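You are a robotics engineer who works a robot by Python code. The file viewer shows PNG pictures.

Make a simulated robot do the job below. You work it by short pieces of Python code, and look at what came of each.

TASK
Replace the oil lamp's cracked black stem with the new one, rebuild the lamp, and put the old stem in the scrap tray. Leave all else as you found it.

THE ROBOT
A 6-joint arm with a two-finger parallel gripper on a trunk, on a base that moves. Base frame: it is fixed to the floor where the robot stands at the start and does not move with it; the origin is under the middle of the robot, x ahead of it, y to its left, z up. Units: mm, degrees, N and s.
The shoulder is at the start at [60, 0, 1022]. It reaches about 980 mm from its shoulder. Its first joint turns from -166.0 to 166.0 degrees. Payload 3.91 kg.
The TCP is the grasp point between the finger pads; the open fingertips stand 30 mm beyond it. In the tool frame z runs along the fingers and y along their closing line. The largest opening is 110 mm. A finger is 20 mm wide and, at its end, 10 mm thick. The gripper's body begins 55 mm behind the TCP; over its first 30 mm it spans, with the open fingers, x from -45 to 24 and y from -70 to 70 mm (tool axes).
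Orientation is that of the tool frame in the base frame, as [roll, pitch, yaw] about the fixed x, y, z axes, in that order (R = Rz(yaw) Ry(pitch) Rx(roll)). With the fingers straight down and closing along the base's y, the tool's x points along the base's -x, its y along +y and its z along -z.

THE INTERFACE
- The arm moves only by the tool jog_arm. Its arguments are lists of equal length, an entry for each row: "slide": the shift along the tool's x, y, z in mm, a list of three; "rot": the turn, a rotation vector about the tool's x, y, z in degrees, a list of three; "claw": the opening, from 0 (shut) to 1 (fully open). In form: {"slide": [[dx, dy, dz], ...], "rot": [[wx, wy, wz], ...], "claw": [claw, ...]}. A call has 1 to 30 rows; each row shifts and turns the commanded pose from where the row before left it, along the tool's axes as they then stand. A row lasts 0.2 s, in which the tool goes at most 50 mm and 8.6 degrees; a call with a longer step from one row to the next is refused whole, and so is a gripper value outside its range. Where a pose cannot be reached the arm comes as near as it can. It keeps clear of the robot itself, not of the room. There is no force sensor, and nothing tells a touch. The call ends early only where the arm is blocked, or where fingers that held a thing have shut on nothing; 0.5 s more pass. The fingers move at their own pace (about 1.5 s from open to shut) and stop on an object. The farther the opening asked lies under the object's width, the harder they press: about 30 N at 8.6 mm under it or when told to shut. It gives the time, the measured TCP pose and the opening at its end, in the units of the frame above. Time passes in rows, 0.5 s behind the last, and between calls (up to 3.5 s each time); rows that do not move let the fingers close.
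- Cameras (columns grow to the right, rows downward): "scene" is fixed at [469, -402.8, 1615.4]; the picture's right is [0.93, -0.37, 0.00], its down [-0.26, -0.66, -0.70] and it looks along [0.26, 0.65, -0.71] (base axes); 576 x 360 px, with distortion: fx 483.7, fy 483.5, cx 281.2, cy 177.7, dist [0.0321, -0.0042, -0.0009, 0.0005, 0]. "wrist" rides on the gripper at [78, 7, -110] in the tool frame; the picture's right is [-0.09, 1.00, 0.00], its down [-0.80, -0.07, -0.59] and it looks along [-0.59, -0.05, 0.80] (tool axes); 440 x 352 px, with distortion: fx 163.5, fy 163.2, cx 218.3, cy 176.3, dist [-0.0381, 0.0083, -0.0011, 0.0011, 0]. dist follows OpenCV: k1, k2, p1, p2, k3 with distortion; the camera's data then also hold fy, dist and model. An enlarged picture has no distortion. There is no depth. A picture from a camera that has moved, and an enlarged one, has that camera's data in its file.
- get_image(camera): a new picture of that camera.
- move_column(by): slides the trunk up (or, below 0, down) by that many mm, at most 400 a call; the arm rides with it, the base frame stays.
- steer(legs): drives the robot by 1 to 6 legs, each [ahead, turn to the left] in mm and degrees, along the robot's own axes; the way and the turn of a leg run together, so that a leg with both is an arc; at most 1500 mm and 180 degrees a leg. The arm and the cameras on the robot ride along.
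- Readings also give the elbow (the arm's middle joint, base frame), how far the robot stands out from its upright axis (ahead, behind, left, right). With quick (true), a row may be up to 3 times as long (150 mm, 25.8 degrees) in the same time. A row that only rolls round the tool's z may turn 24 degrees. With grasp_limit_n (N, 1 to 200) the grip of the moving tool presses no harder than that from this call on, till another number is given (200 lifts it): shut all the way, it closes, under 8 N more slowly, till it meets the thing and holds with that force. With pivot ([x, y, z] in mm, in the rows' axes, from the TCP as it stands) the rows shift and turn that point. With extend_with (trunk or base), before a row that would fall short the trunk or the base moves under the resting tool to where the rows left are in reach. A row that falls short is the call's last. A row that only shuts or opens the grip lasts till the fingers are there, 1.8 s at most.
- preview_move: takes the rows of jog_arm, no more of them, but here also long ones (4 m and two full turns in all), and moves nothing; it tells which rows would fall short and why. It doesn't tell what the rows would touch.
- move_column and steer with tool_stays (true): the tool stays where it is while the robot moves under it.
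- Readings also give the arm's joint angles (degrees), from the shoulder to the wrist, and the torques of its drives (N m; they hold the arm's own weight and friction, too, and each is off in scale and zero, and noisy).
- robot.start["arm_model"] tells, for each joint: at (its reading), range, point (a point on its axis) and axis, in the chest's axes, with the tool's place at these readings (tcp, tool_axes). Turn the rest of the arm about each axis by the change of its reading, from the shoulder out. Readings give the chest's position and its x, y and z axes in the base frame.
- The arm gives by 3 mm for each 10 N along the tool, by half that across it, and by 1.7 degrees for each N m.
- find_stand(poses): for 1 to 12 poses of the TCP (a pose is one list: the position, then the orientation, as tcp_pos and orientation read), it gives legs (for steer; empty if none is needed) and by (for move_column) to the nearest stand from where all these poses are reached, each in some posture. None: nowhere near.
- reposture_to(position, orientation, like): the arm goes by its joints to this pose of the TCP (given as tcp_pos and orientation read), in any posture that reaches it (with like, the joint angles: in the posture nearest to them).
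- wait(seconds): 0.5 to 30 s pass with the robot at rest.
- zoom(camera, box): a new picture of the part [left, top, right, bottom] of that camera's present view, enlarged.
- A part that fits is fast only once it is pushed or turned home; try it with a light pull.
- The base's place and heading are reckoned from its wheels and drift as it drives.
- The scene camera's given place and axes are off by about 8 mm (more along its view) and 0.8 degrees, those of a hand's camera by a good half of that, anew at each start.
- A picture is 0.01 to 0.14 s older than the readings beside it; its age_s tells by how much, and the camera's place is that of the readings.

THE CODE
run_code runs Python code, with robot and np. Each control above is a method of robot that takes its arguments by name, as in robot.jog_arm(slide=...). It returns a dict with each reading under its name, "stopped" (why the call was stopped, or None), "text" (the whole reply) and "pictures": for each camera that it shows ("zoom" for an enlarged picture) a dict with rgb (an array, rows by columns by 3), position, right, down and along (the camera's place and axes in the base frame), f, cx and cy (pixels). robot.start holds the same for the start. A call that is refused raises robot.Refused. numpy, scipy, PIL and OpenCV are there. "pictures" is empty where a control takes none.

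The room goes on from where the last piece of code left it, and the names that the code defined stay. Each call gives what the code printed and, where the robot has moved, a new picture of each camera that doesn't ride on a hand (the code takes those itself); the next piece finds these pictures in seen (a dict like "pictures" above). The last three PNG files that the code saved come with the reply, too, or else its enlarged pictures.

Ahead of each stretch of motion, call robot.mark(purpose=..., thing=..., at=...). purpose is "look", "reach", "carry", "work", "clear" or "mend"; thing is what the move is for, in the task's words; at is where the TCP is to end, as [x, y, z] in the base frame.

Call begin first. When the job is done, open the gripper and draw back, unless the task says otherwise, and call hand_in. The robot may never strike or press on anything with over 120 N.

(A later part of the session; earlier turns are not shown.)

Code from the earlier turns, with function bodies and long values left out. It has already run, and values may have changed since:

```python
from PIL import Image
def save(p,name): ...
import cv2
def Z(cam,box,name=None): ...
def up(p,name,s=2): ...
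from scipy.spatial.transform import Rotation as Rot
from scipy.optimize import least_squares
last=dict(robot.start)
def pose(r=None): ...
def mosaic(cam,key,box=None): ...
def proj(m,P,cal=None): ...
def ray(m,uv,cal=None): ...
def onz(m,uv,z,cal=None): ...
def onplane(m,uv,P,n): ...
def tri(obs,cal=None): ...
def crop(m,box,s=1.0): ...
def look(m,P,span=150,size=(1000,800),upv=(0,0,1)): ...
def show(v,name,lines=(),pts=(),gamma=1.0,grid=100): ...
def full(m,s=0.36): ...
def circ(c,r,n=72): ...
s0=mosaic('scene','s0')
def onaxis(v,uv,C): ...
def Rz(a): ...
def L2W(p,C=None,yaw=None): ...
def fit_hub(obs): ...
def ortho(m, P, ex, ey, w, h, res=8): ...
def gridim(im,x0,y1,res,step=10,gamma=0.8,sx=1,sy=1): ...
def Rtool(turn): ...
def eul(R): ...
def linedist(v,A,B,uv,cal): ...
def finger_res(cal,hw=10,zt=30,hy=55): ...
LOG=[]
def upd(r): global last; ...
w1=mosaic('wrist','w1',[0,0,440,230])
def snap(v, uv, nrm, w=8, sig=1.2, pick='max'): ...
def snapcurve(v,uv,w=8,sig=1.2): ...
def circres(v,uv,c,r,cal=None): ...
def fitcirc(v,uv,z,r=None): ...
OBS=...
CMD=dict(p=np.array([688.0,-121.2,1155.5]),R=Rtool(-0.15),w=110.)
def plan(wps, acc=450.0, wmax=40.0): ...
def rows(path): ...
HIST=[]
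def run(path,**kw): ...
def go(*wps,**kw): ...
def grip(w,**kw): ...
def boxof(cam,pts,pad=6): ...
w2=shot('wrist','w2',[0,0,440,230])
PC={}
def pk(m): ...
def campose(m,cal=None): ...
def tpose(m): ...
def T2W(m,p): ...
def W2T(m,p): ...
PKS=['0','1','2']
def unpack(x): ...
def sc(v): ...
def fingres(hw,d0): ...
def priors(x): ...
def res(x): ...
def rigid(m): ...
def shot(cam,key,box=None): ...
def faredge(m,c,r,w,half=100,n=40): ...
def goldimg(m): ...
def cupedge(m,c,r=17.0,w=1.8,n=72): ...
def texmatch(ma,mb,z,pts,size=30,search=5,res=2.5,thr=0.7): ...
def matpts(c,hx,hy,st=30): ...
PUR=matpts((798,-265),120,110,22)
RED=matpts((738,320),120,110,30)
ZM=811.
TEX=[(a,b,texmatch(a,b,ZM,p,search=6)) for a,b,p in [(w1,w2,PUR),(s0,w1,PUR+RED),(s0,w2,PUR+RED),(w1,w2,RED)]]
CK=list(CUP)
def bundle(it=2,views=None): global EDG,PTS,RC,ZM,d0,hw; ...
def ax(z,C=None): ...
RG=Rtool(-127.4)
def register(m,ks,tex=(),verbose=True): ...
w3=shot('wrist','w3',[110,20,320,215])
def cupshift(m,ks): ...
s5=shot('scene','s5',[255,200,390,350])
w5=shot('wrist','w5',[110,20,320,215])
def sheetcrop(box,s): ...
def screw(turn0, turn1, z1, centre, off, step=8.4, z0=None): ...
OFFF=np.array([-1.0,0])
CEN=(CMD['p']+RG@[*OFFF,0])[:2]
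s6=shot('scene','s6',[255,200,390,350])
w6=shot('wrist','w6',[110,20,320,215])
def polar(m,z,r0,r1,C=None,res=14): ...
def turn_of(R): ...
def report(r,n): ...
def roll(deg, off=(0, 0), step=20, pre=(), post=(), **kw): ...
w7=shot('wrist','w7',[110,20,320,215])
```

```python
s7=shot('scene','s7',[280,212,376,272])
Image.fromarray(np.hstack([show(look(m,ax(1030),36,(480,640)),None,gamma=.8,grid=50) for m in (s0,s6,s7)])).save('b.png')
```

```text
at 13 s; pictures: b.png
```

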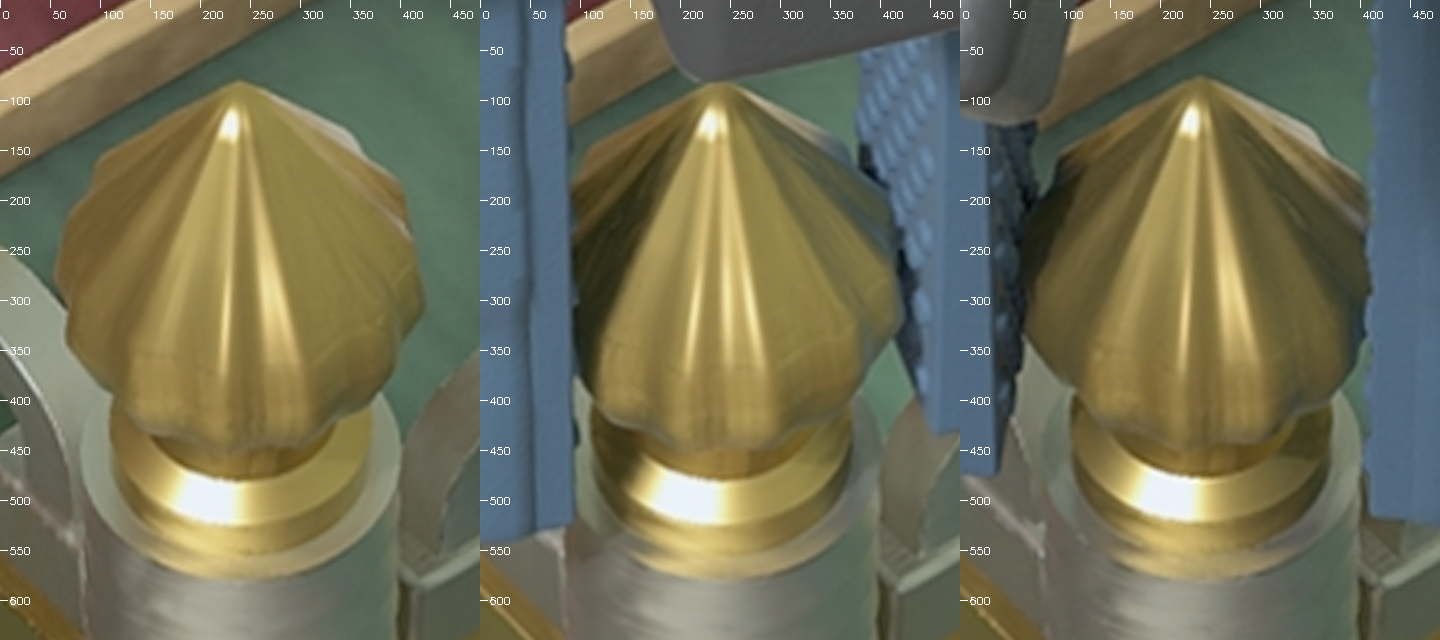

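```python
OFFF=np.array([-0.7,0])
roll(112,OFFF,pre=[(np.array([0,-0.4,0.3]),0)])
def rise(m,ref=None):
    ref=ref or s0
    a=look(ref,ax(1030),36,(480,640))['rgb'][470:540,160:320].astype(np.float32).mean(2); b=look(m,ax(1030),36,(480,640))['rgb'][330:560,140:340].astype(np.float32).mean(2)
    c=cv2.matchTemplate(b,a,cv2.TM_CCOEFF_NORMED); j,i=np.unravel_index(c.argmax(),c.shape); j=min(max(j,1),c.shape[0]-2); dj=(c[j-1,i]-c[j+1,i])/2/(c[j-1,i]+c[j+1,i]-2*c[j,i])
    return round(float((140-j-dj)/13.33/0.625),2),round(float((i-20)/13.33),2),round(float(c.max()),2)
s8=shot('scene','s8',[280,212,376,272]); print([rise(m) for m in (s5,s6,s7,s8)])
w8=shot('wrist','w8',[170,90,260,200])
Image.fromarray(np.hstack([show(look(s8,ax(1030),36,(480,640)),None,gamma=.8,grid=50),show(crop(w8,[1200,800,1600,1280],4/3),None,gamma=.8)])).save('b.png')
```

```text
t 14.8 rows 7 cmd [ 703.39   -0.52 1052.3 ] 164.6 err [-0.59  2.12 -1.1 ] [ 0.15  0.17 -0.5 ] open 26.6 stopped None 
   q [0.0, -2.5, 0.0, 125.0, 0.2, 57.7, -164.6] tau [1.97, -10.14, -0.01, -10.29, -0.94, -0.94, 0.0]
[(0.01, 0.08, 0.99), (0.07, 0.15, 0.99), (0.48, 0.08, 0.99), (1.55, 0.98, 0.81)]
tcp by camera - cmd [-0.63  2.   -0.51]
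at 15 s; pictures: scene, b.png
```

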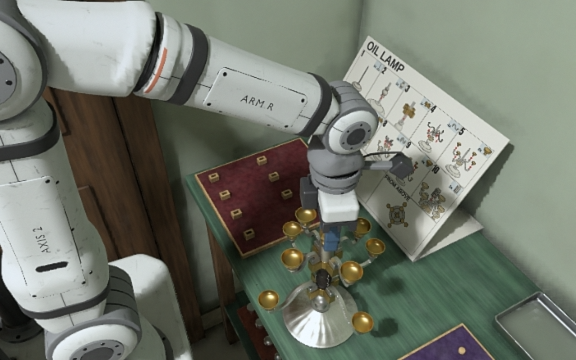

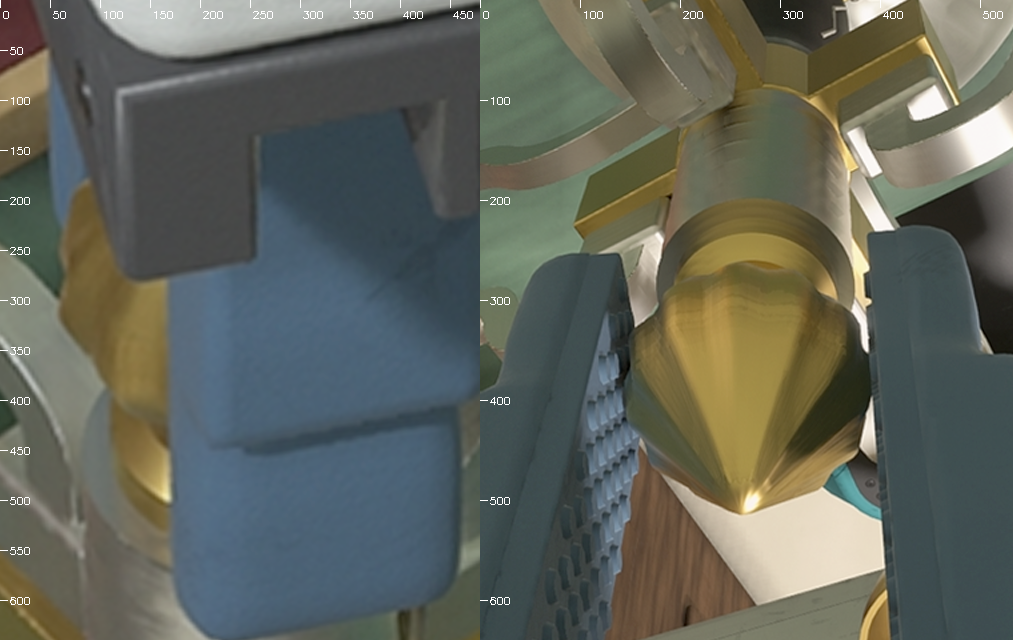

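```python
run([(CMD['p']+[-0.5,0.7,2.5],CMD['R'],0)]);
```

```text
t 15.2 rows 1 cmd [ 702.89    0.18 1054.8 ] err [-0.19  1.42 -3.6 ] [ 0.15  0.17 -0.5 ] open 26.6 stopped None 
   q [0.0, -2.7, 0.0, 125.0, 0.2, 57.7, -164.7] tau [1.41, -12.22, 0.25, -10.65, -0.95, -0.02, 0.05]
at 15 s; pictures: scene
```

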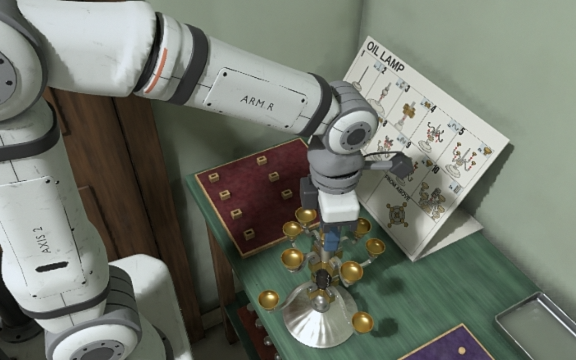

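```python
robot.mark(purpose='work',thing="oil lamp's finial",at=[703,1,1053])
Z3=np.zeros(3)
roll(-330,(0,0),step=23.9,pre=[(np.array([0,0,-3.5]),0),(np.r_[np.array([702.4,0.7])-CMD['p'][:2],-0.3],37)],post=[(Z3,37),(Z3,0)])
roll(330,(0,0),step=23.9,pre=[(np.array([0,0,3.]),0)])
UNSCREWED=292+330
w9=shot('wrist','w9',[170,90,260,200])
Image.fromarray(np.hstack([show(crop(w,[1200,800,1600,1280],4/3),None,gamma=.8) for w in (w8,w9)])).save('b.png')
```

```text
t 20.0 rows 18 cmd [ 702.4    0.7 1051. ] -165.4 err [-1.2 -0.7 -0.8] [-0.1  -0.03 -0.2 ] open 26.6 stopped None 
   q [-0.1, -2.7, 0.0, 125.5, 0.0, 57.2, 165.5] tau [0.89, -8.23, -0.09, -7.61, -0.67, 0.04, 0.1]
t 23.5 rows 15 cmd [ 702.4    0.7 1054. ] 164.6 err [-0.8  0.7 -3.4] [0.08 0.29 0.3 ] open 26.6 stopped None 
   q [-0.1, -2.6, 0.0, 125.2, 0.2, 57.7, -165.1] tau [1.71, -10.63, 0.18, -10.17, -0.62, -0.55, 0.04]
tcp by camera - cmd [-1.91  1.   -3.3 ]
at 23 s; pictures: scene, b.png
```

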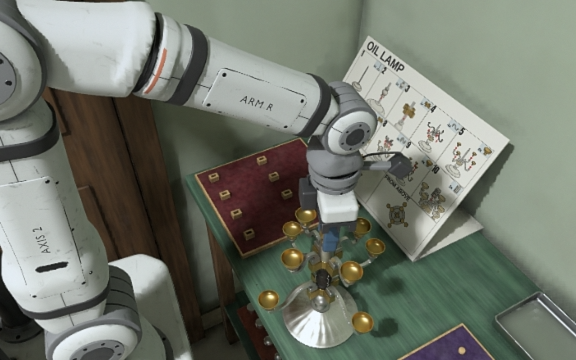

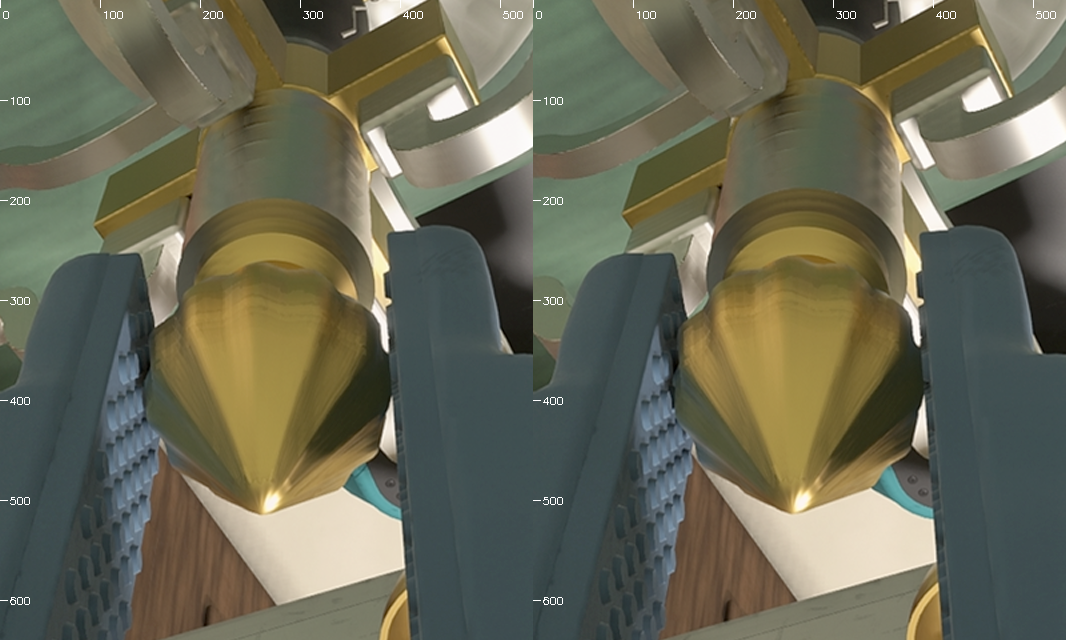

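```python
def fz(r=None):
    t=(r or last)['joint torques']; return -((t[1]+8.2)/0.352+(t[3]+8.0-1.75*(t[5]+0.1))/0.37)/2
zg=1051.6; nk=10
def stroke():
    global zg,UNSCREWED,nk
    roll(-330,(0,0),step=23.9,pre=[(np.array([702.4,0.9,zg])-CMD['p'],37),(Z3,37)],post=[(Z3,37),(Z3,0)])
    s=shot('scene',f's{nk}',[280,212,376,272]); nk+=1; print('rise',rise(s))
    roll(330,(0,0),step=23.9,pre=[(np.array([0,0,3.3]),0)]); UNSCREWED+=330; zg+=0.8
    print('UNSCREWED',UNSCREWED,'pull',fz()); return s
for i in range(2):
    s=stroke()
    if fz()<4: break
w=shot('wrist',f'w{nk}',[170,90,260,200]); nk+=1
Image.fromarray(np.hstack([show(look(s,ax(1030),36,(480,640)),None,gamma=.8,grid=50),show(crop(w,[1200,800,1600,1280],4/3),None,gamma=.8)])).save('b.png')
```

```text
t 28.4 rows 18 cmd [ 702.4    0.9 1051.6] -165.4 err [-1.6 -0.6 -1.9] [ 0.07  0.12 -0.3 ] open 26.6 stopped None 
   q [-0.2, -2.6, 0.0, 125.4, 0.0, 57.3, 165.7] tau [0.2, -9.24, 0.06, -8.78, -0.06, -0.19, 0.07]
rise (1.64, 0.08, 0.96)
t 31.9 rows 15 cmd [ 702.4    0.9 1054.9] 164.6 err [-0.9 -0.2 -4.4] [-0.07  0.12  0.3 ] open 26.6 stopped None 
   q [-0.2, -2.7, 0.0, 125.3, 0.0, 57.6, -164.9] tau [0.26, -13.5, 0.19, -13.63, 0.0, -0.54, 0.01]
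UNSCREWED 952 pull 14.095976658476662
t 36.4 rows 18 cmd [ 702.4    0.9 1052.4] -165.4 err [-0.7 -0.2  1.3] [ 0.22 -0.05  0.  ] open 26.8 stopped None 
   q [0.0, -3.0, 0.0, 125.3, 0.3, 57.6, 165.1] tau [0.8, -8.52, -0.18, -7.28, -0.7, -0.08, 0.14]
rise (2.52, 0.08, 0.95)
t 39.9 rows 15 cmd [ 702.4    0.9 1055.7] 164.6 err [-0.5 -0.2 -2.4] [ 0.2   0.36 -0.1 ] open 26.8 stopped None 
   q [-0.1, -2.9, 0.0, 125.0, 0.2, 58.2, -164.9] tau [1.84, -12.05, 0.17, -11.31, -0.62, -0.82, 0.04]
UNSCREWED 1282 pull 8.239020270270274
tcp by camera - cmd [-1.2   1.64 -0.85]
at 40 s; pictures: scene, b.png
```

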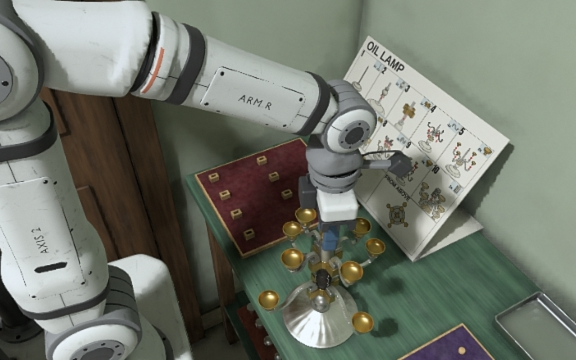

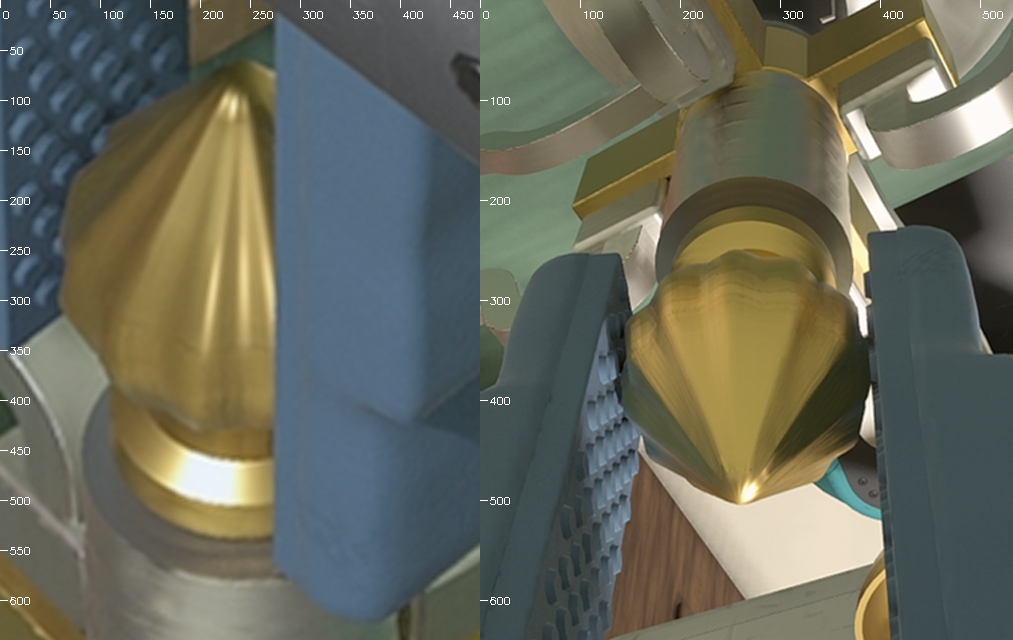

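```python
zg-=0.8
for i in range(3):
    s=stroke()
    if fz()<4: break
w=shot('wrist',f'w{nk}',[170,90,260,200]); nk+=1
Image.fromarray(np.hstack([show(look(s,ax(1030),36,(480,640)),None,gamma=.8,grid=50),show(crop(w,[1200,800,1600,1280],4/3),None,gamma=.8)])).save('b.png')
```

```text
t 44.6 rows 18 cmd [ 702.4    0.9 1052.4] -165.4 err [-1.9 -1.7 -0.9] [-0.12  0.07 -0.2 ] open 26.6 stopped None 
   q [-0.1, -3.0, 0.0, 125.3, 0.0, 57.7, 165.4] tau [1.61, -8.59, 0.11, -7.3, -0.51, -0.11, -0.02]
rise (3.38, 0.15, 0.94)
t 48.2 rows 15 cmd [ 702.4    0.9 1055.7] 164.6 err [0.1 0.2 0.7] [ 0.15  0.17 -0.  ] open 26.5 stopped None 
   q [0.1, -3.0, 0.0, 124.7, 0.2, 58.4, -165.2] tau [1.78, -8.77, 0.06, -8.1, -0.71, -0.51, 0.0]
UNSCREWED 1612 pull -0.0248003685503686
tcp by camera - cmd [-0.76  0.45  1.81]
at 48 s; pictures: scene, b.png
```

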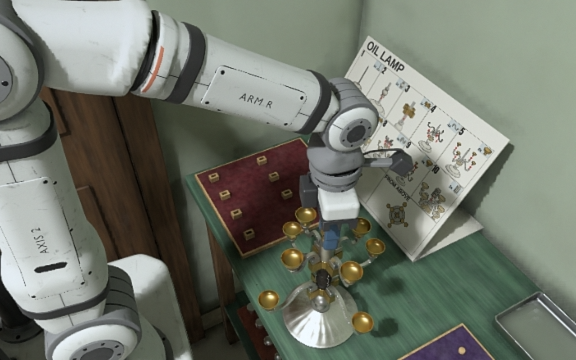

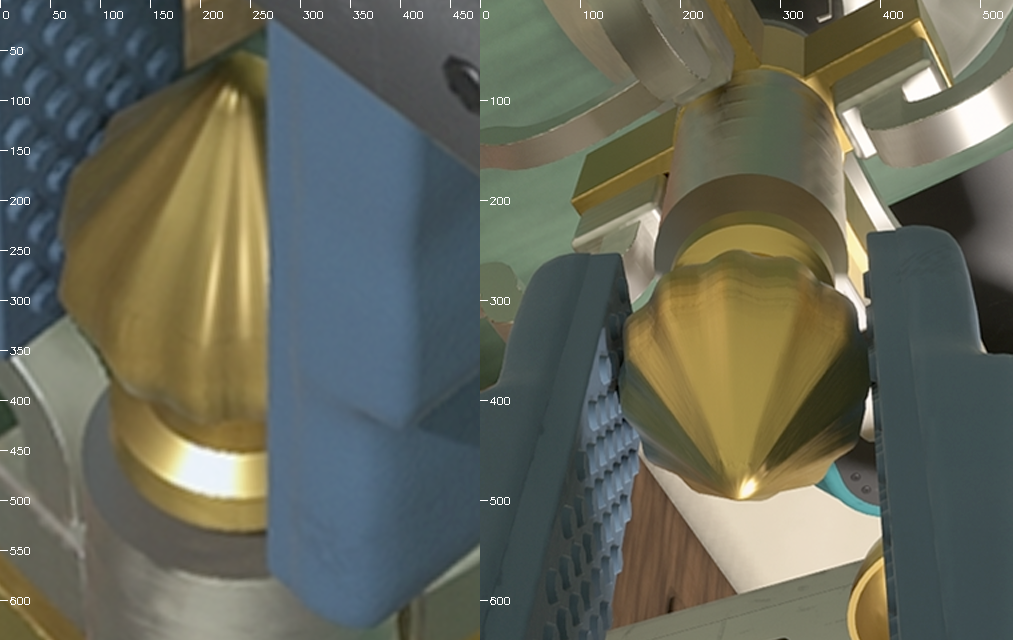

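```python
RH=Rtool(52.6); PF=np.array([820.,-350])
robot.mark(purpose='carry',thing="oil lamp's finial",at=[820,-350,850])
p=CMD['p']
go(dict(p=p+[0,0.5,16],v=35),dict(p=p+[0,0.5,40],v=120,b=18),dict(p=[*PF+[-10,30],1040],R=Rtool(85),v=220,b=80),dict(p=[*PF,900],R=RH,v=200,b=15),dict(p=[*PF,864],v=100))
w20=shot('wrist','w20',[80,20,350,215])
register(w20,[],[(w1,ZM,matpts((798,-265),124,118,16))])
show(crop(w20,[620,200,2280,1400],0.7),'a.png',gamma=.8); v=crop(w20,[1250,880,1550,1220],3); show(v,'b.png',gamma=.8,grid=50)
s20=shot('scene','s20',[255,200,390,350]); show(look(s20,ax(1010),60),'c.png',gamma=.8); print(cupshift(s20,CK))
```

```text
t 52.8 rows 21 cmd [ 820. -350.  864.] err [-1.7 -0.8  1.2] [ 0.34  0.12 -0.3 ] open 26.5 stopped None 
   q [36.7, 41.2, 0.0, 92.6, 0.1, 46.5, -89.5] tau [0.35, -22.92, -0.04, -7.41, 0.06, -0.06, 0.04]
tcp by camera - cmd [-1.69  1.03 -0.01]
reg [] [(29, 0.05)] PC [ 0.19 -0.08  0.   -0.   -0.    0.27] 
  TCP [ 818.49 -349.97  864.6 ] TCP-cmd [-1.51  0.03  0.6 ] rot-cmd [0.31 0.14 0.02]
{'l2': array([0.07, 0.15]), 'l3': array([0.19, 0.11])}
at 53 s; pictures: scene, a.png, b.png, c.png
```

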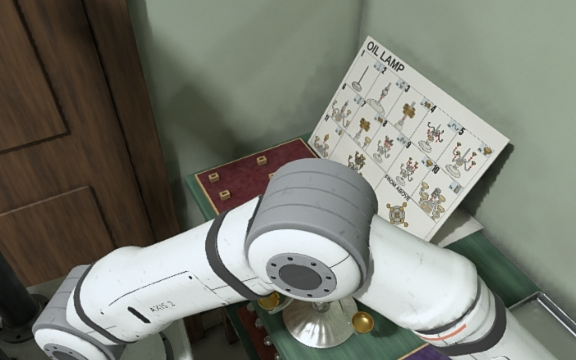

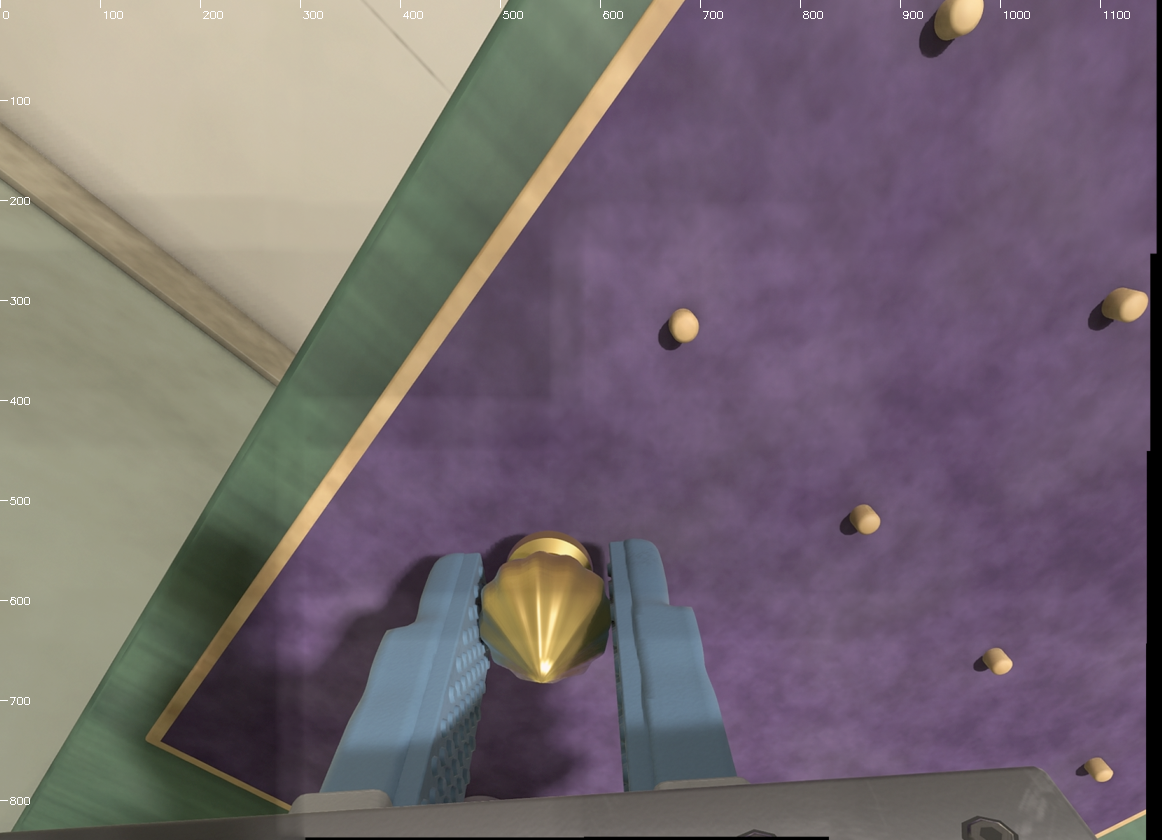

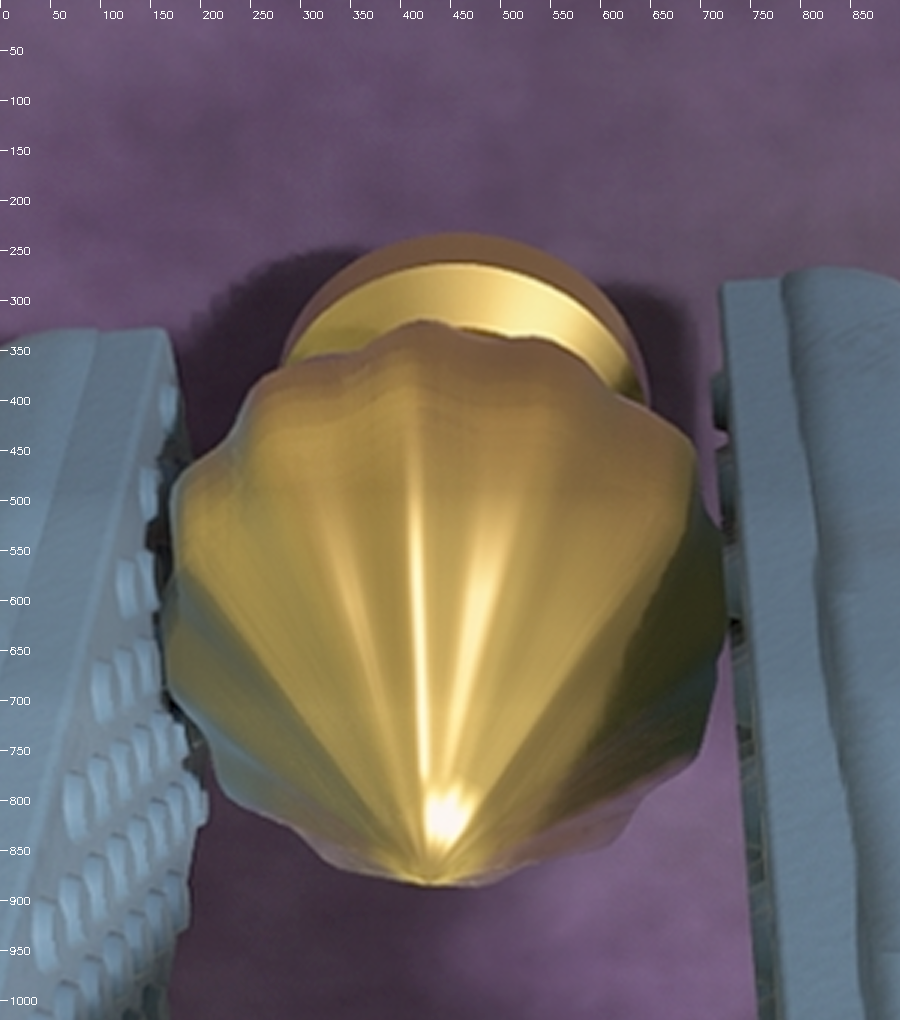

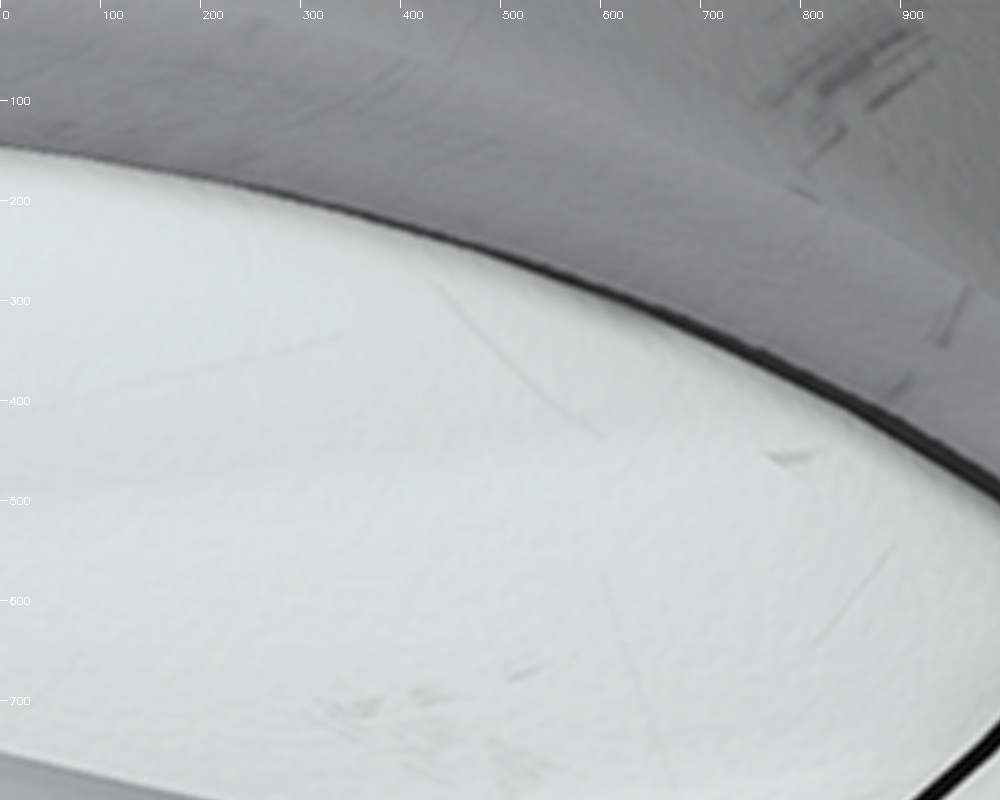

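```python
v20=v
v7=crop(w7,[1250,880,1550,1220],3); show(v7,'a.png',[circ(ax(1012.5),9.6),circ(ax(1016),9.6),circ(ax(1012),12.)],[ax(1057.9)],gamma=.8,grid=50)
def finfit(v,bot,top,tip,z0=37,sz=1.0,r=9.6,h=3.5,H=45.4):
    T,R=tpose(v)
    def f(x):
        b=T+R@x[:3]; a=R@Rot.from_rotvec([x[4],x[3],0],degrees=True).apply([0,0,-1])
        return np.r_[(np.linalg.norm(onplane(v,np.array(bot,float),b,a)-b,axis=1)-r)/.1,(np.linalg.norm(onplane(v,np.array(top,float),b+h*a,a)-b-h*a,axis=1)-r)/.1,(proj(v,b+H*a)-tip)/2,(x[2]-z0)/sz]
    s=least_squares(f,[0,0,z0,0,0]); print('base in tool',s.x[:3],'tilt y,x',s.x[3:],s.fun); return s.x
finfit(v20,[(462,232),(350,270),(295,332),(560,260),(630,340),(648,390)],[(455,263),(360,290),(560,297),(620,355)],(430,884));
```

```text
base in tool [ 0.92 -0.04 35.75] tilt y,x [-2.85  0.46] [ 1.91  0.17  1.76  1.47  0.37  3.03 -0.61 -0.95 -3.18 -1.76 -0.27  0.43 -1.25]
at 53 s; pictures: a.png
```

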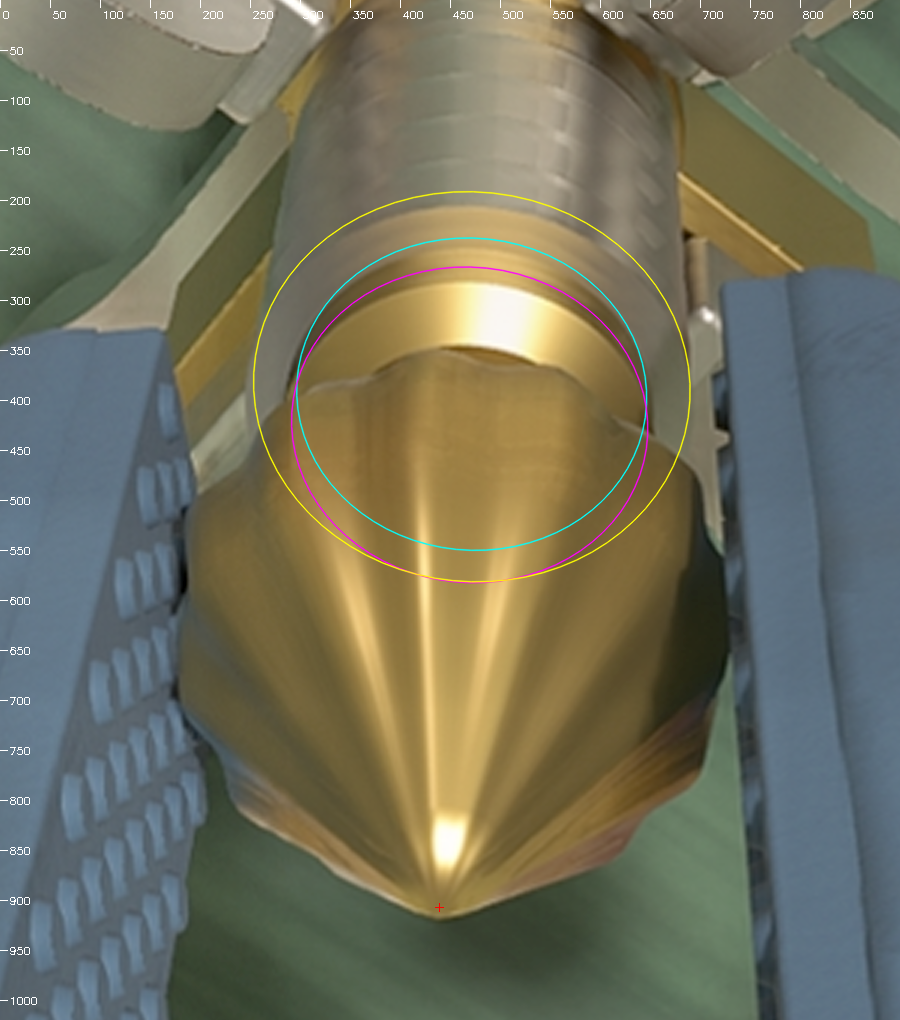

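```python
go(dict(p=[*PF,847.3],v=35))
w21=shot('wrist','w21',[140,70,300,205]); register(w21,[],[(w20,ZM,matpts((790,-330),80,70,12))])
show(crop(w21,[1250,880,1550,1220],2),'b.png',gamma=.8,grid=50)
```

```text
t 53.6 rows 3 cmd [ 820.  -350.   847.3] err [-2.2 -0.1  0.7] [ 0.34  0.12 -0.3 ] open 26.5 stopped None 
   q [36.7, 42.8, 0.0, 92.7, 0.1, 44.8, -89.5] tau [-0.3, -23.89, 0.14, -6.79, -0.15, -0.12, 0.05]
tcp by camera - cmd [-2.05 -0.27  0.51]
reg [] [(11, 0.11)] PC [ 0.61 -0.49  0.54  0.02 -0.01  0.01] 
  TCP [ 818.48 -350.67  848.45] TCP-cmd [-1.52 -0.67  1.15] rot-cmd [ 0.34  0.11 -0.25]
at 54 s; pictures: scene, b.png
```

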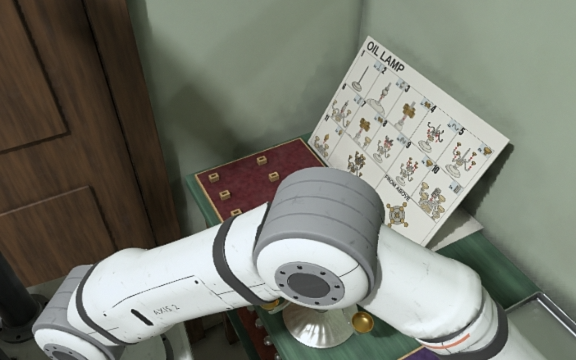

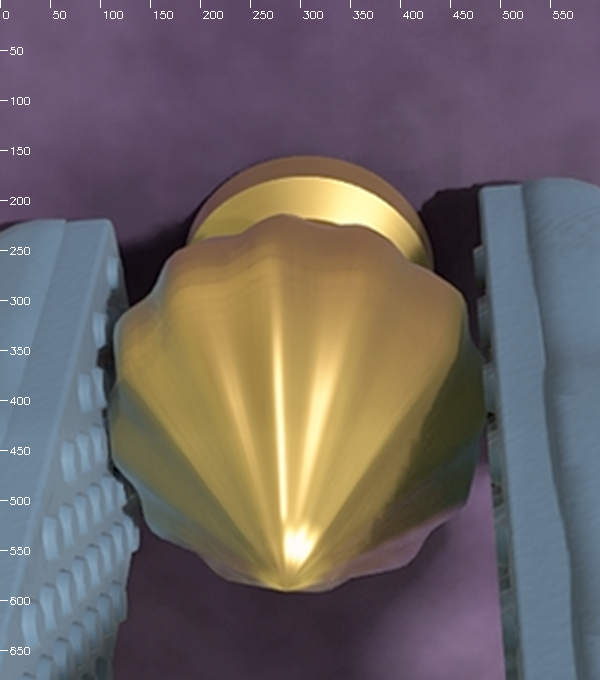

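```python
run([(np.r_[PF,845.8],RH,0)])
w22=shot('wrist','w22',[140,70,300,205]); register(w22,[],[(w20,ZM,matpts((790,-330),80,70,12))])
show(crop(w22,[1250,880,1550,1220],2),'b.png',gamma=.8,grid=50)
```

```text
t 54.0 rows 1 cmd [ 820.  -350.   845.8] err [-2.1  0.1  2.2] [ 0.34  0.12 -0.3 ] open 26.5 stopped None 
   q [36.7, 42.8, 0.0, 92.7, 0.1, 44.7, -89.5] tau [-0.1, -21.03, 0.13, -6.48, -0.19, -0.36, 0.07]
tcp by camera - cmd [-2.03 -0.09  1.91]
reg [] [(10, 0.09)] PC [ 0.67 -0.58 -0.04 -0.   -0.01  0.01] 
  TCP [ 818.61 -350.58  847.81] TCP-cmd [-1.39 -0.58  2.01] rot-cmd [ 0.3   0.09 -0.24]
at 54 s; pictures: scene, b.png
```

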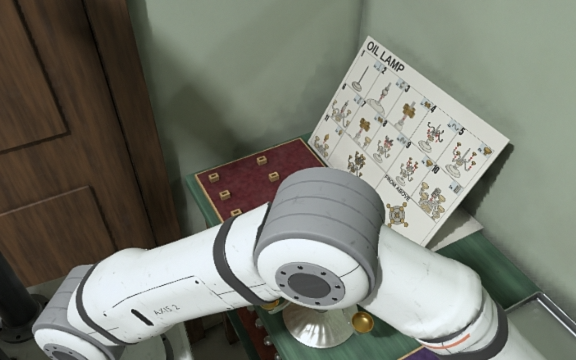

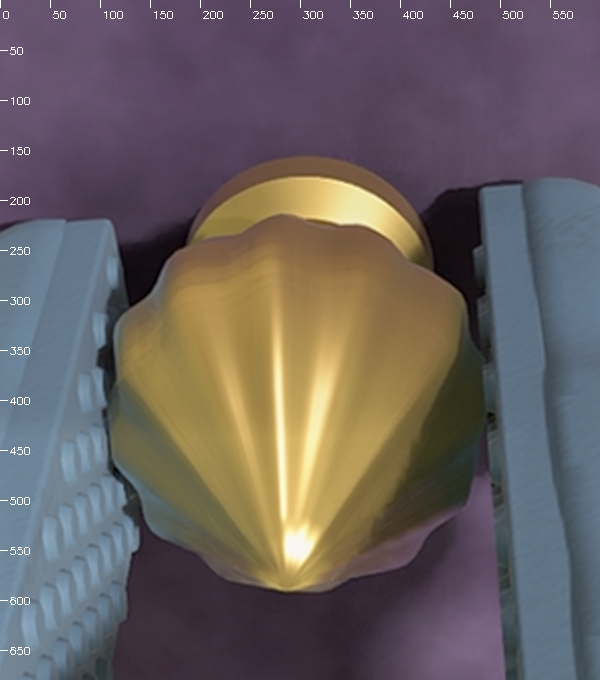

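```python
robot.mark(purpose='clear',thing="oil lamp's finial",at=[820,-350,900])
grip(40)
w23=shot('wrist','w23',[140,70,300,205]); register(w23,[],[(w20,ZM,matpts((790,-330),80,70,12))])
v23=crop(w23,[1250,880,1550,1220],3); show(v23,'a.png',gamma=.8,grid=50)
robot.mark(purpose='reach',thing="oil lamp's upper hub with its arms and sleeve",at=[703,1.6,991])
go(dict(p=[*PF,890],v=120),dict(p=[*PF,1010],v=280,b=110),dict(p=[725,-70,1080],w=50,v=280,b=30),dict(p=[703,1.2,1080],v=180,b=12),dict(p=[703,1.2,1062],v=80))
w24=shot('wrist','w24',[0,20,330,215]); register(w24,CK)
s24=shot('scene','s24',[255,200,390,350]); print(cupshift(s24,CK))
Image.fromarray(np.hstack([show(look(m,ax(1012),40,(700,700)),None,gamma=.8) for m in (s24,w24)])).save('b.png')
show(crop(w24,[0,200,2200,1400],0.55),'c.png',gamma=.8)
```

```text
t 54.8 rows 1 cmd [ 820.  -350.   845.8] err [-3.  -0.3  0.4] [ 0.34  0.12 -0.3 ] open 40.2 stopped None 
   q [36.7, 42.9, 0.0, 92.7, 0.1, 44.6, -89.4] tau [0.31, -23.71, 0.2, -6.83, -0.02, -0.16, -0.01]
tcp by camera - cmd [-1.48  0.47  1.67]
reg [] [(3, 0.08)] PC [ 0.9  -0.62 -0.2  -0.01 -0.01  0.01] 
  TCP [ 818.65 -350.54  846.63] TCP-cmd [-1.35 -0.54  0.83] rot-cmd [ 0.27  0.11 -0.23]
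Traceback (most recent call last):
  File "code42", line 6, in <module>
    go(dict(p=[*PF,890],v=120),dict(p=[*PF,1010],v=280,b=110),dict(p=[725,-70,1080],w=50,v=280,b=30),dict(p=[703,1.2,1080],v=180,b=12),dict(p=[703,1.2,1062],v=80))
    ~~^^^^^^^^^^^^^^^^^^^^^^^^^^^^^^^^^^^^^^^^^^^^^^^^^^^^^^^^^^^^^^^^^^^^^^^^^^^^^^^^^^^^^^^^^^^^^^^^^^^^^^^^^^^^^^^^^^^^^^^^^^^^^^^^^^^^^^^^^^^^^^^^^^^^^^^^^^^^^
  File "code18", line 41, in go
    def go(*wps,**kw): return run(plan(wps),**kw)
                              ~~~^^^^^^^^^^^^^^^^
  File "code18", line 34, in run
    part=path[i:i+30]; r=upd(robot.jog_arm(**rows(part),**kw))
                             ~~~~~~~~~~~~~^^^^^^^^^^^^^^^^^^^
Refused: row 8 steps farther than a row can; nothing moved
at 55 s; pictures: scene, a.png
```

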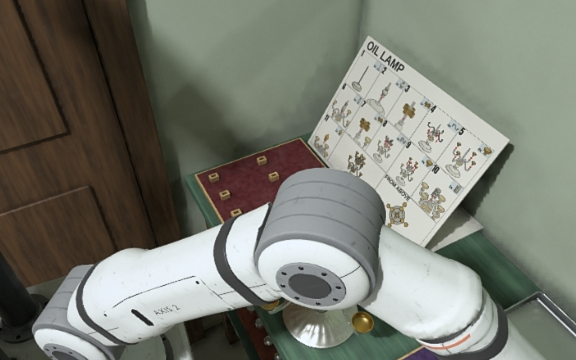

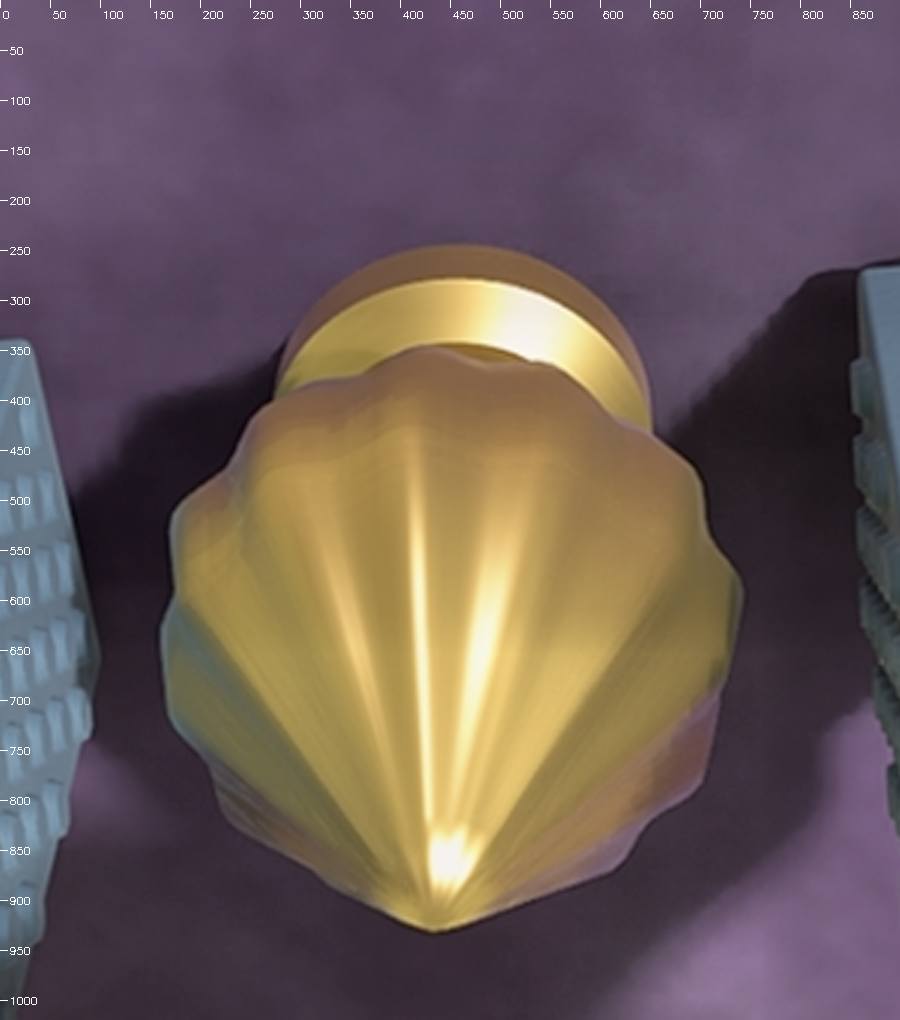

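```python
go(dict(p=[*PF,890],v=120),dict(p=[*PF,1010],v=240,b=110),dict(p=[725,-70,1080],w=50,v=240,b=30),dict(p=[703,1.2,1080],v=180,b=12),dict(p=[703,1.2,1062],v=80))
w24=shot('wrist','w24',[0,20,330,215]); register(w24,CK)
s24=shot('scene','s24',[255,200,390,350]); print(cupshift(s24,CK))
Image.fromarray(np.hstack([show(look(m,ax(1012),40,(700,700)),None,gamma=.8) for m in (s24,w24)])).save('b.png')
show(crop(w24,[0,200,2200,1400],0.55),'c.png',gamma=.8)
```

```text
t 58.4 rows 16 cmd [ 703.     1.2 1062. ] err [-0.2 -0.3 -0.4] [-0.  -0.  -0.2] open 50.3 stopped None 
   q [0.1, -3.3, 0.0, 124.0, 0.0, 59.2, -52.7] tau [0.77, -8.33, 0.06, -7.95, 0.0, -0.12, -0.01]
tcp by camera - cmd [-0.64 -0.83  0.22]
reg [('l2', 69, 0.15), ('l3', 37, 0.08), ('u2', 52, 0.17), ('u3', 40, 0.14), ('u0', 14, 0.13)] [] PC [ 1.86 -0.45  0.32 -0.25  0.21 -0.19] 
  TCP [ 704.44    0.18 1062.24] TCP-cmd [ 1.44 -1.02  0.24] rot-cmd [-0.25  0.19 -0.4 ]
{'l2': array([ 0.12, -0.26]), 'l3': array([0.14, 0.09]), 'l0': array([0.03, 0.16]), 'u2': array([ 0.11, -0.15]), 'u3': array([ 0.06, -0.12]), 'u0': array([22.49, 11.09])}
at 58 s; pictures: scene, b.png, c.png
```

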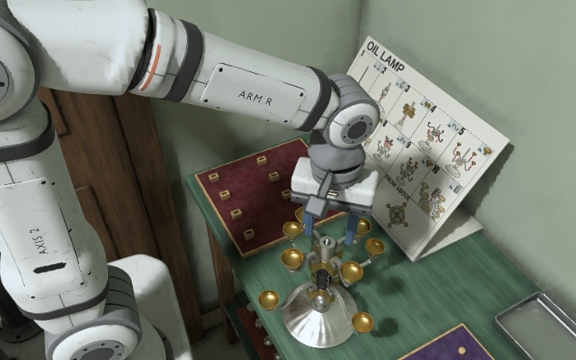

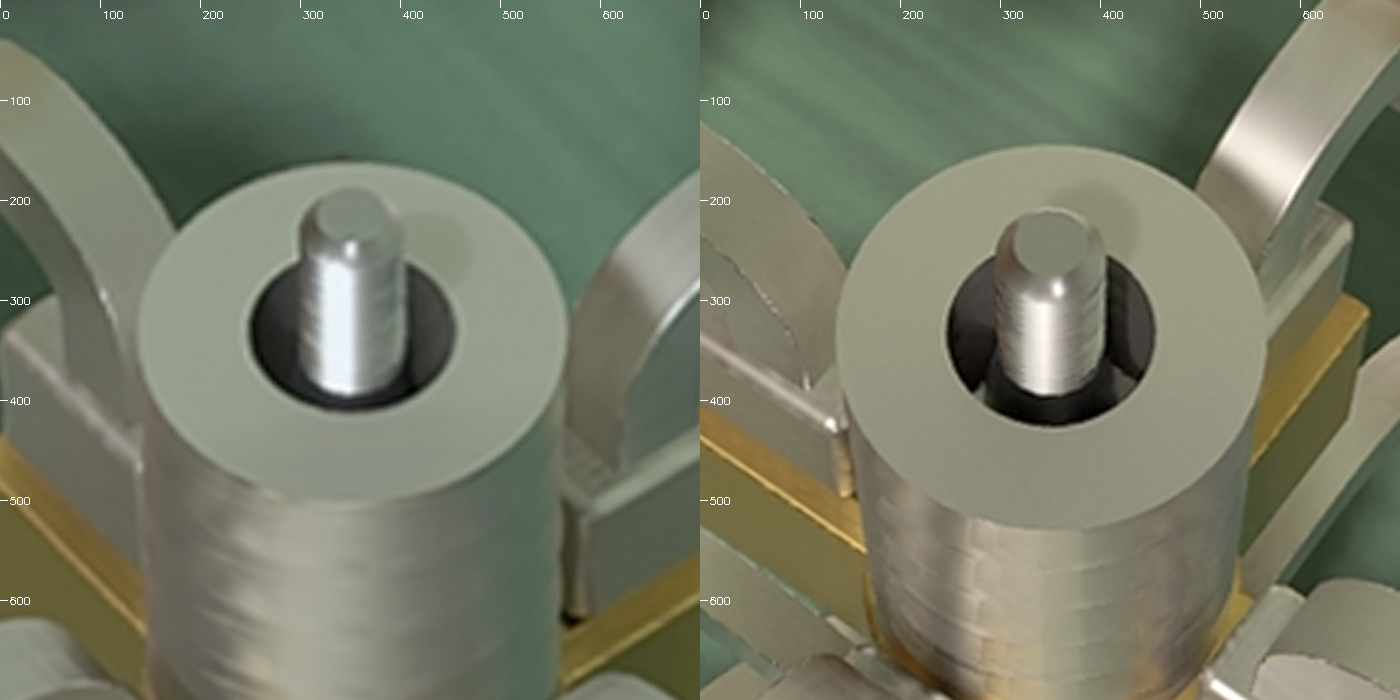

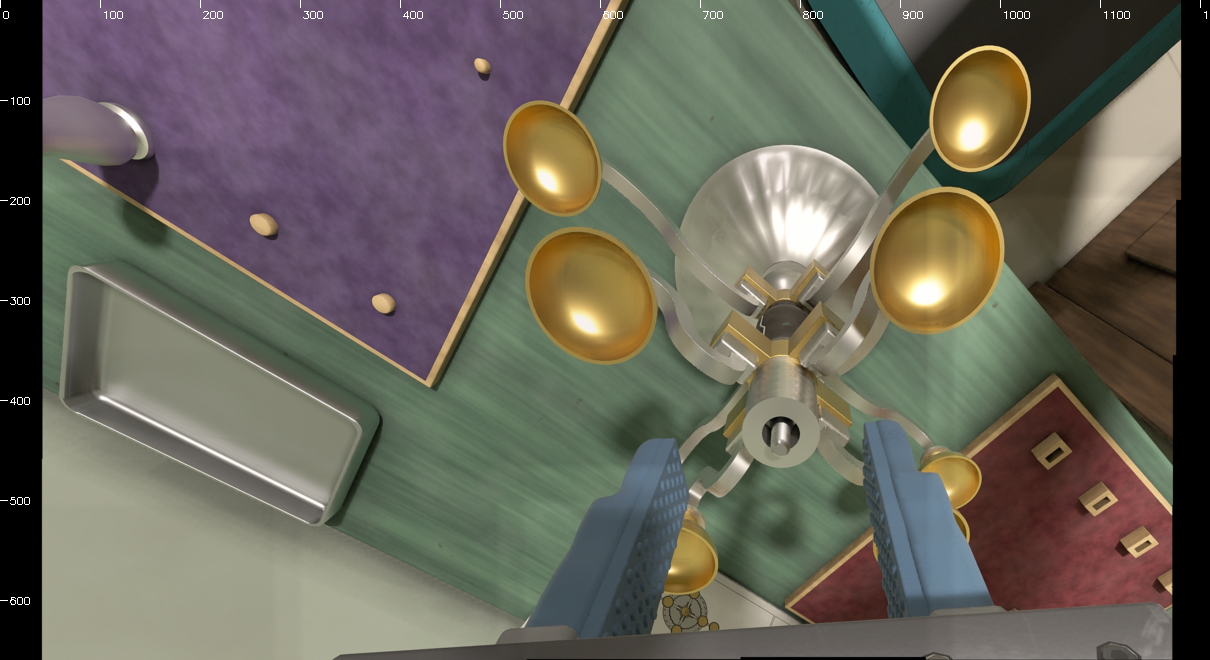

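```python
ls24,lw24=[look(m,ax(1012),40,(700,700)) for m in (s24,w24)]
def priors(x):
    r=[x[:3]/5,x[3:6]/.45,x[6:9]/9,x[9:12]/.8,[(x[12]-9.8)/.3,(x[13]-.5)/.5]]
    for k in PKS: r.append(PC[k]/([5,5,.5,.1,.1,.5] if k=='0' else [.9,.9,.7,.13,.13,.4]))
    return np.concatenate(r)
PKS=['0','1','2','3','24']; CV=[(s0,CK),(w1,CK),(w2,CK),(w3,['l0','l1','l3','u0','u1','u3']),(w24,CK)]
TEX+= [(w1,w24,texmatch(w1,w24,ZM,PUR,search=6)),(s0,w24,texmatch(s0,w24,ZM,RED,search=6))]
f24=crop(w24,[0,200,2200,1400],0.55)
OBS['pin']=[(ls24,(352,215)),(lw24,(349,240))]; OBS['sleeve']=[(ls24,(353,331)),(lw24,(351,335))]; names=list(OBS)
bundle(1); print(PTS['pin'],PTS['sleeve'],PTS['tip'],PTS['stemtop'])
T,R=tpose(w24); print(T,T-CMD['p'],Rot.from_matrix(R@CMD['R'].T).as_rotvec(degrees=True),T2W(w24,[0,0,30]))
```

```text
cost 106.72915938963428 1561 {'wrist': array([ 6.45, -1.23,  6.07, -0.09,  0.23,  0.12]), 'scene': array([-6.08,  0.29, -0.64,  0.37,  0.17,  0.3 ])} 9.642999970302519 0.6734977849408195 17.05362721912635 811.4383487268741
{'0': array([-0., -0.,  0., -0., -0.,  0.]), '1': array([-0.02,  0.34, -0.18, -0.02, -0.02, -0.02]), '2': array([-0.9 , -0.44, -0.04,  0.16, -0.13,  0.18]), '3': array([-0.02,  0.8 , -0.01, -0.06, -0.05,  0.14]), '4': array([ 1.67,  0.91,  0.06, -0.18,  0.03, -0.08]), '5': array([ 1.62,  0.73,  0.5 , -0.12,  0.02, -0.04]), '6': array([ 1.7 ,  0.54,  0.51, -0.  , -0.01, -0.95]), '7': array([ 0.6 ,  0.58,  0.54, -0.08,  0.1 , -0.82]), '20': array([ 0.19, -0.08,  0.  , -0.  , -0.  ,  0.27]), '21': array([ 0.61, -0.49,  0.54,  0.02, -0.01,  0.01]), '22': array([ 0.67, -0.58, -0.04, -0.  , -0.01,  0.01]), '23': array([ 0.9 , -0.62, -0.2 , -0.01, -0.01,  0.01]), '24': array([ 1.22, -0.65,  0.25, -0.14,  0.1 , -0.09])}
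[-0.19  0.31  0.7   0.21 -0.39  0.65  0.21 -1.46 -0.02 -0.46  0.35  0.38 -0.69  0.26  0.09  0.51  0.02  0.22 -0.06 -0.97 -0.38 -0.72  0.18 -0.2  -0.    0.48]
[('s0', 'l2', 40, 0.09), ('s0', 'l3', 40, 0.12), ('s0', 'l0', 40, 0.1), ('s0', 'u2', 34, 0.11), ('s0', 'u3', 40, 0.1), ('s0', 'u0', 40, 0.09), ('w1', 'l2', 40, 0.15), ('w1', 'l3', 40, 0.09), ('w1', 'u2', 36, 0.08), ('w1', 'u3', 40, 0.07), ('w1', 'u0', 10, 0.1), ('w2', 'l3', 19, 0.06), ('w2', 'l0', 72, 0.06), ('w2', 'l1', 40, 0.06), ('w2', 'u2', 15, 0.38), ('w2', 'u3', 16, 0.15), ('w2', 'u0', 67, 0.08), ('w2', 'u1', 40, 0.12), ('w3', 'l0', 72, 0.09), ('w3', 'l1', 40, 0.05), ('w3', 'l3', 23, 0.23), ('w3', 'u0', 40, 0.05), ('w3', 'u1', 33, 0.23), ('w3', 'u3', 12, 0.03), ('w24', 'l2', 69, 0.13), ('w24', 'l3', 37, 0.08), ('w24', 'u2', 52, 0.21), ('w24', 'u3', 40, 0.09), ('w24', 'u0', 14, 0.19)]
w1 w2 63 [-0.03 -0.01] [0.11 0.17]
s0 w1 39 [-0.03 -0.03] [0.1  0.13]
w1 w24 27 [0.1  0.21] [0.12 0.08]
s0 w24 15 [-0.02 -0.08] [0.23 0.18]
l2 [597.8  -12.48 935.55]
l3 [ 716.7  -103.16  935.32]
l0 [807.8   15.45 934.57]
l1 [688.42 106.17 935.83]
u2 [ 640.03   -6.43 1016.8 ]
u3 [ 711.    -61.1  1017.52]
u0 [ 765.28    9.79 1017.31]
u1 [ 694.06   64.14 1018.34]
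l [702.68   1.5  935.32] 7.635111740204828
u [ 702.59    1.6  1017.49] 7.5434211707040015
[ 703.23    2.26 1023.25] [ 702.72    1.56 1013.55] [ 702.06    1.1  1057.53] [ 908.12 -290.57  872.89]
[ 703.8    -0.01 1062.16] [ 0.8  -1.21  0.16] [-0.13  0.08 -0.29] [ 703.76   -0.08 1032.16]
at 58 s; pictures: none, as the robot has not moved
```

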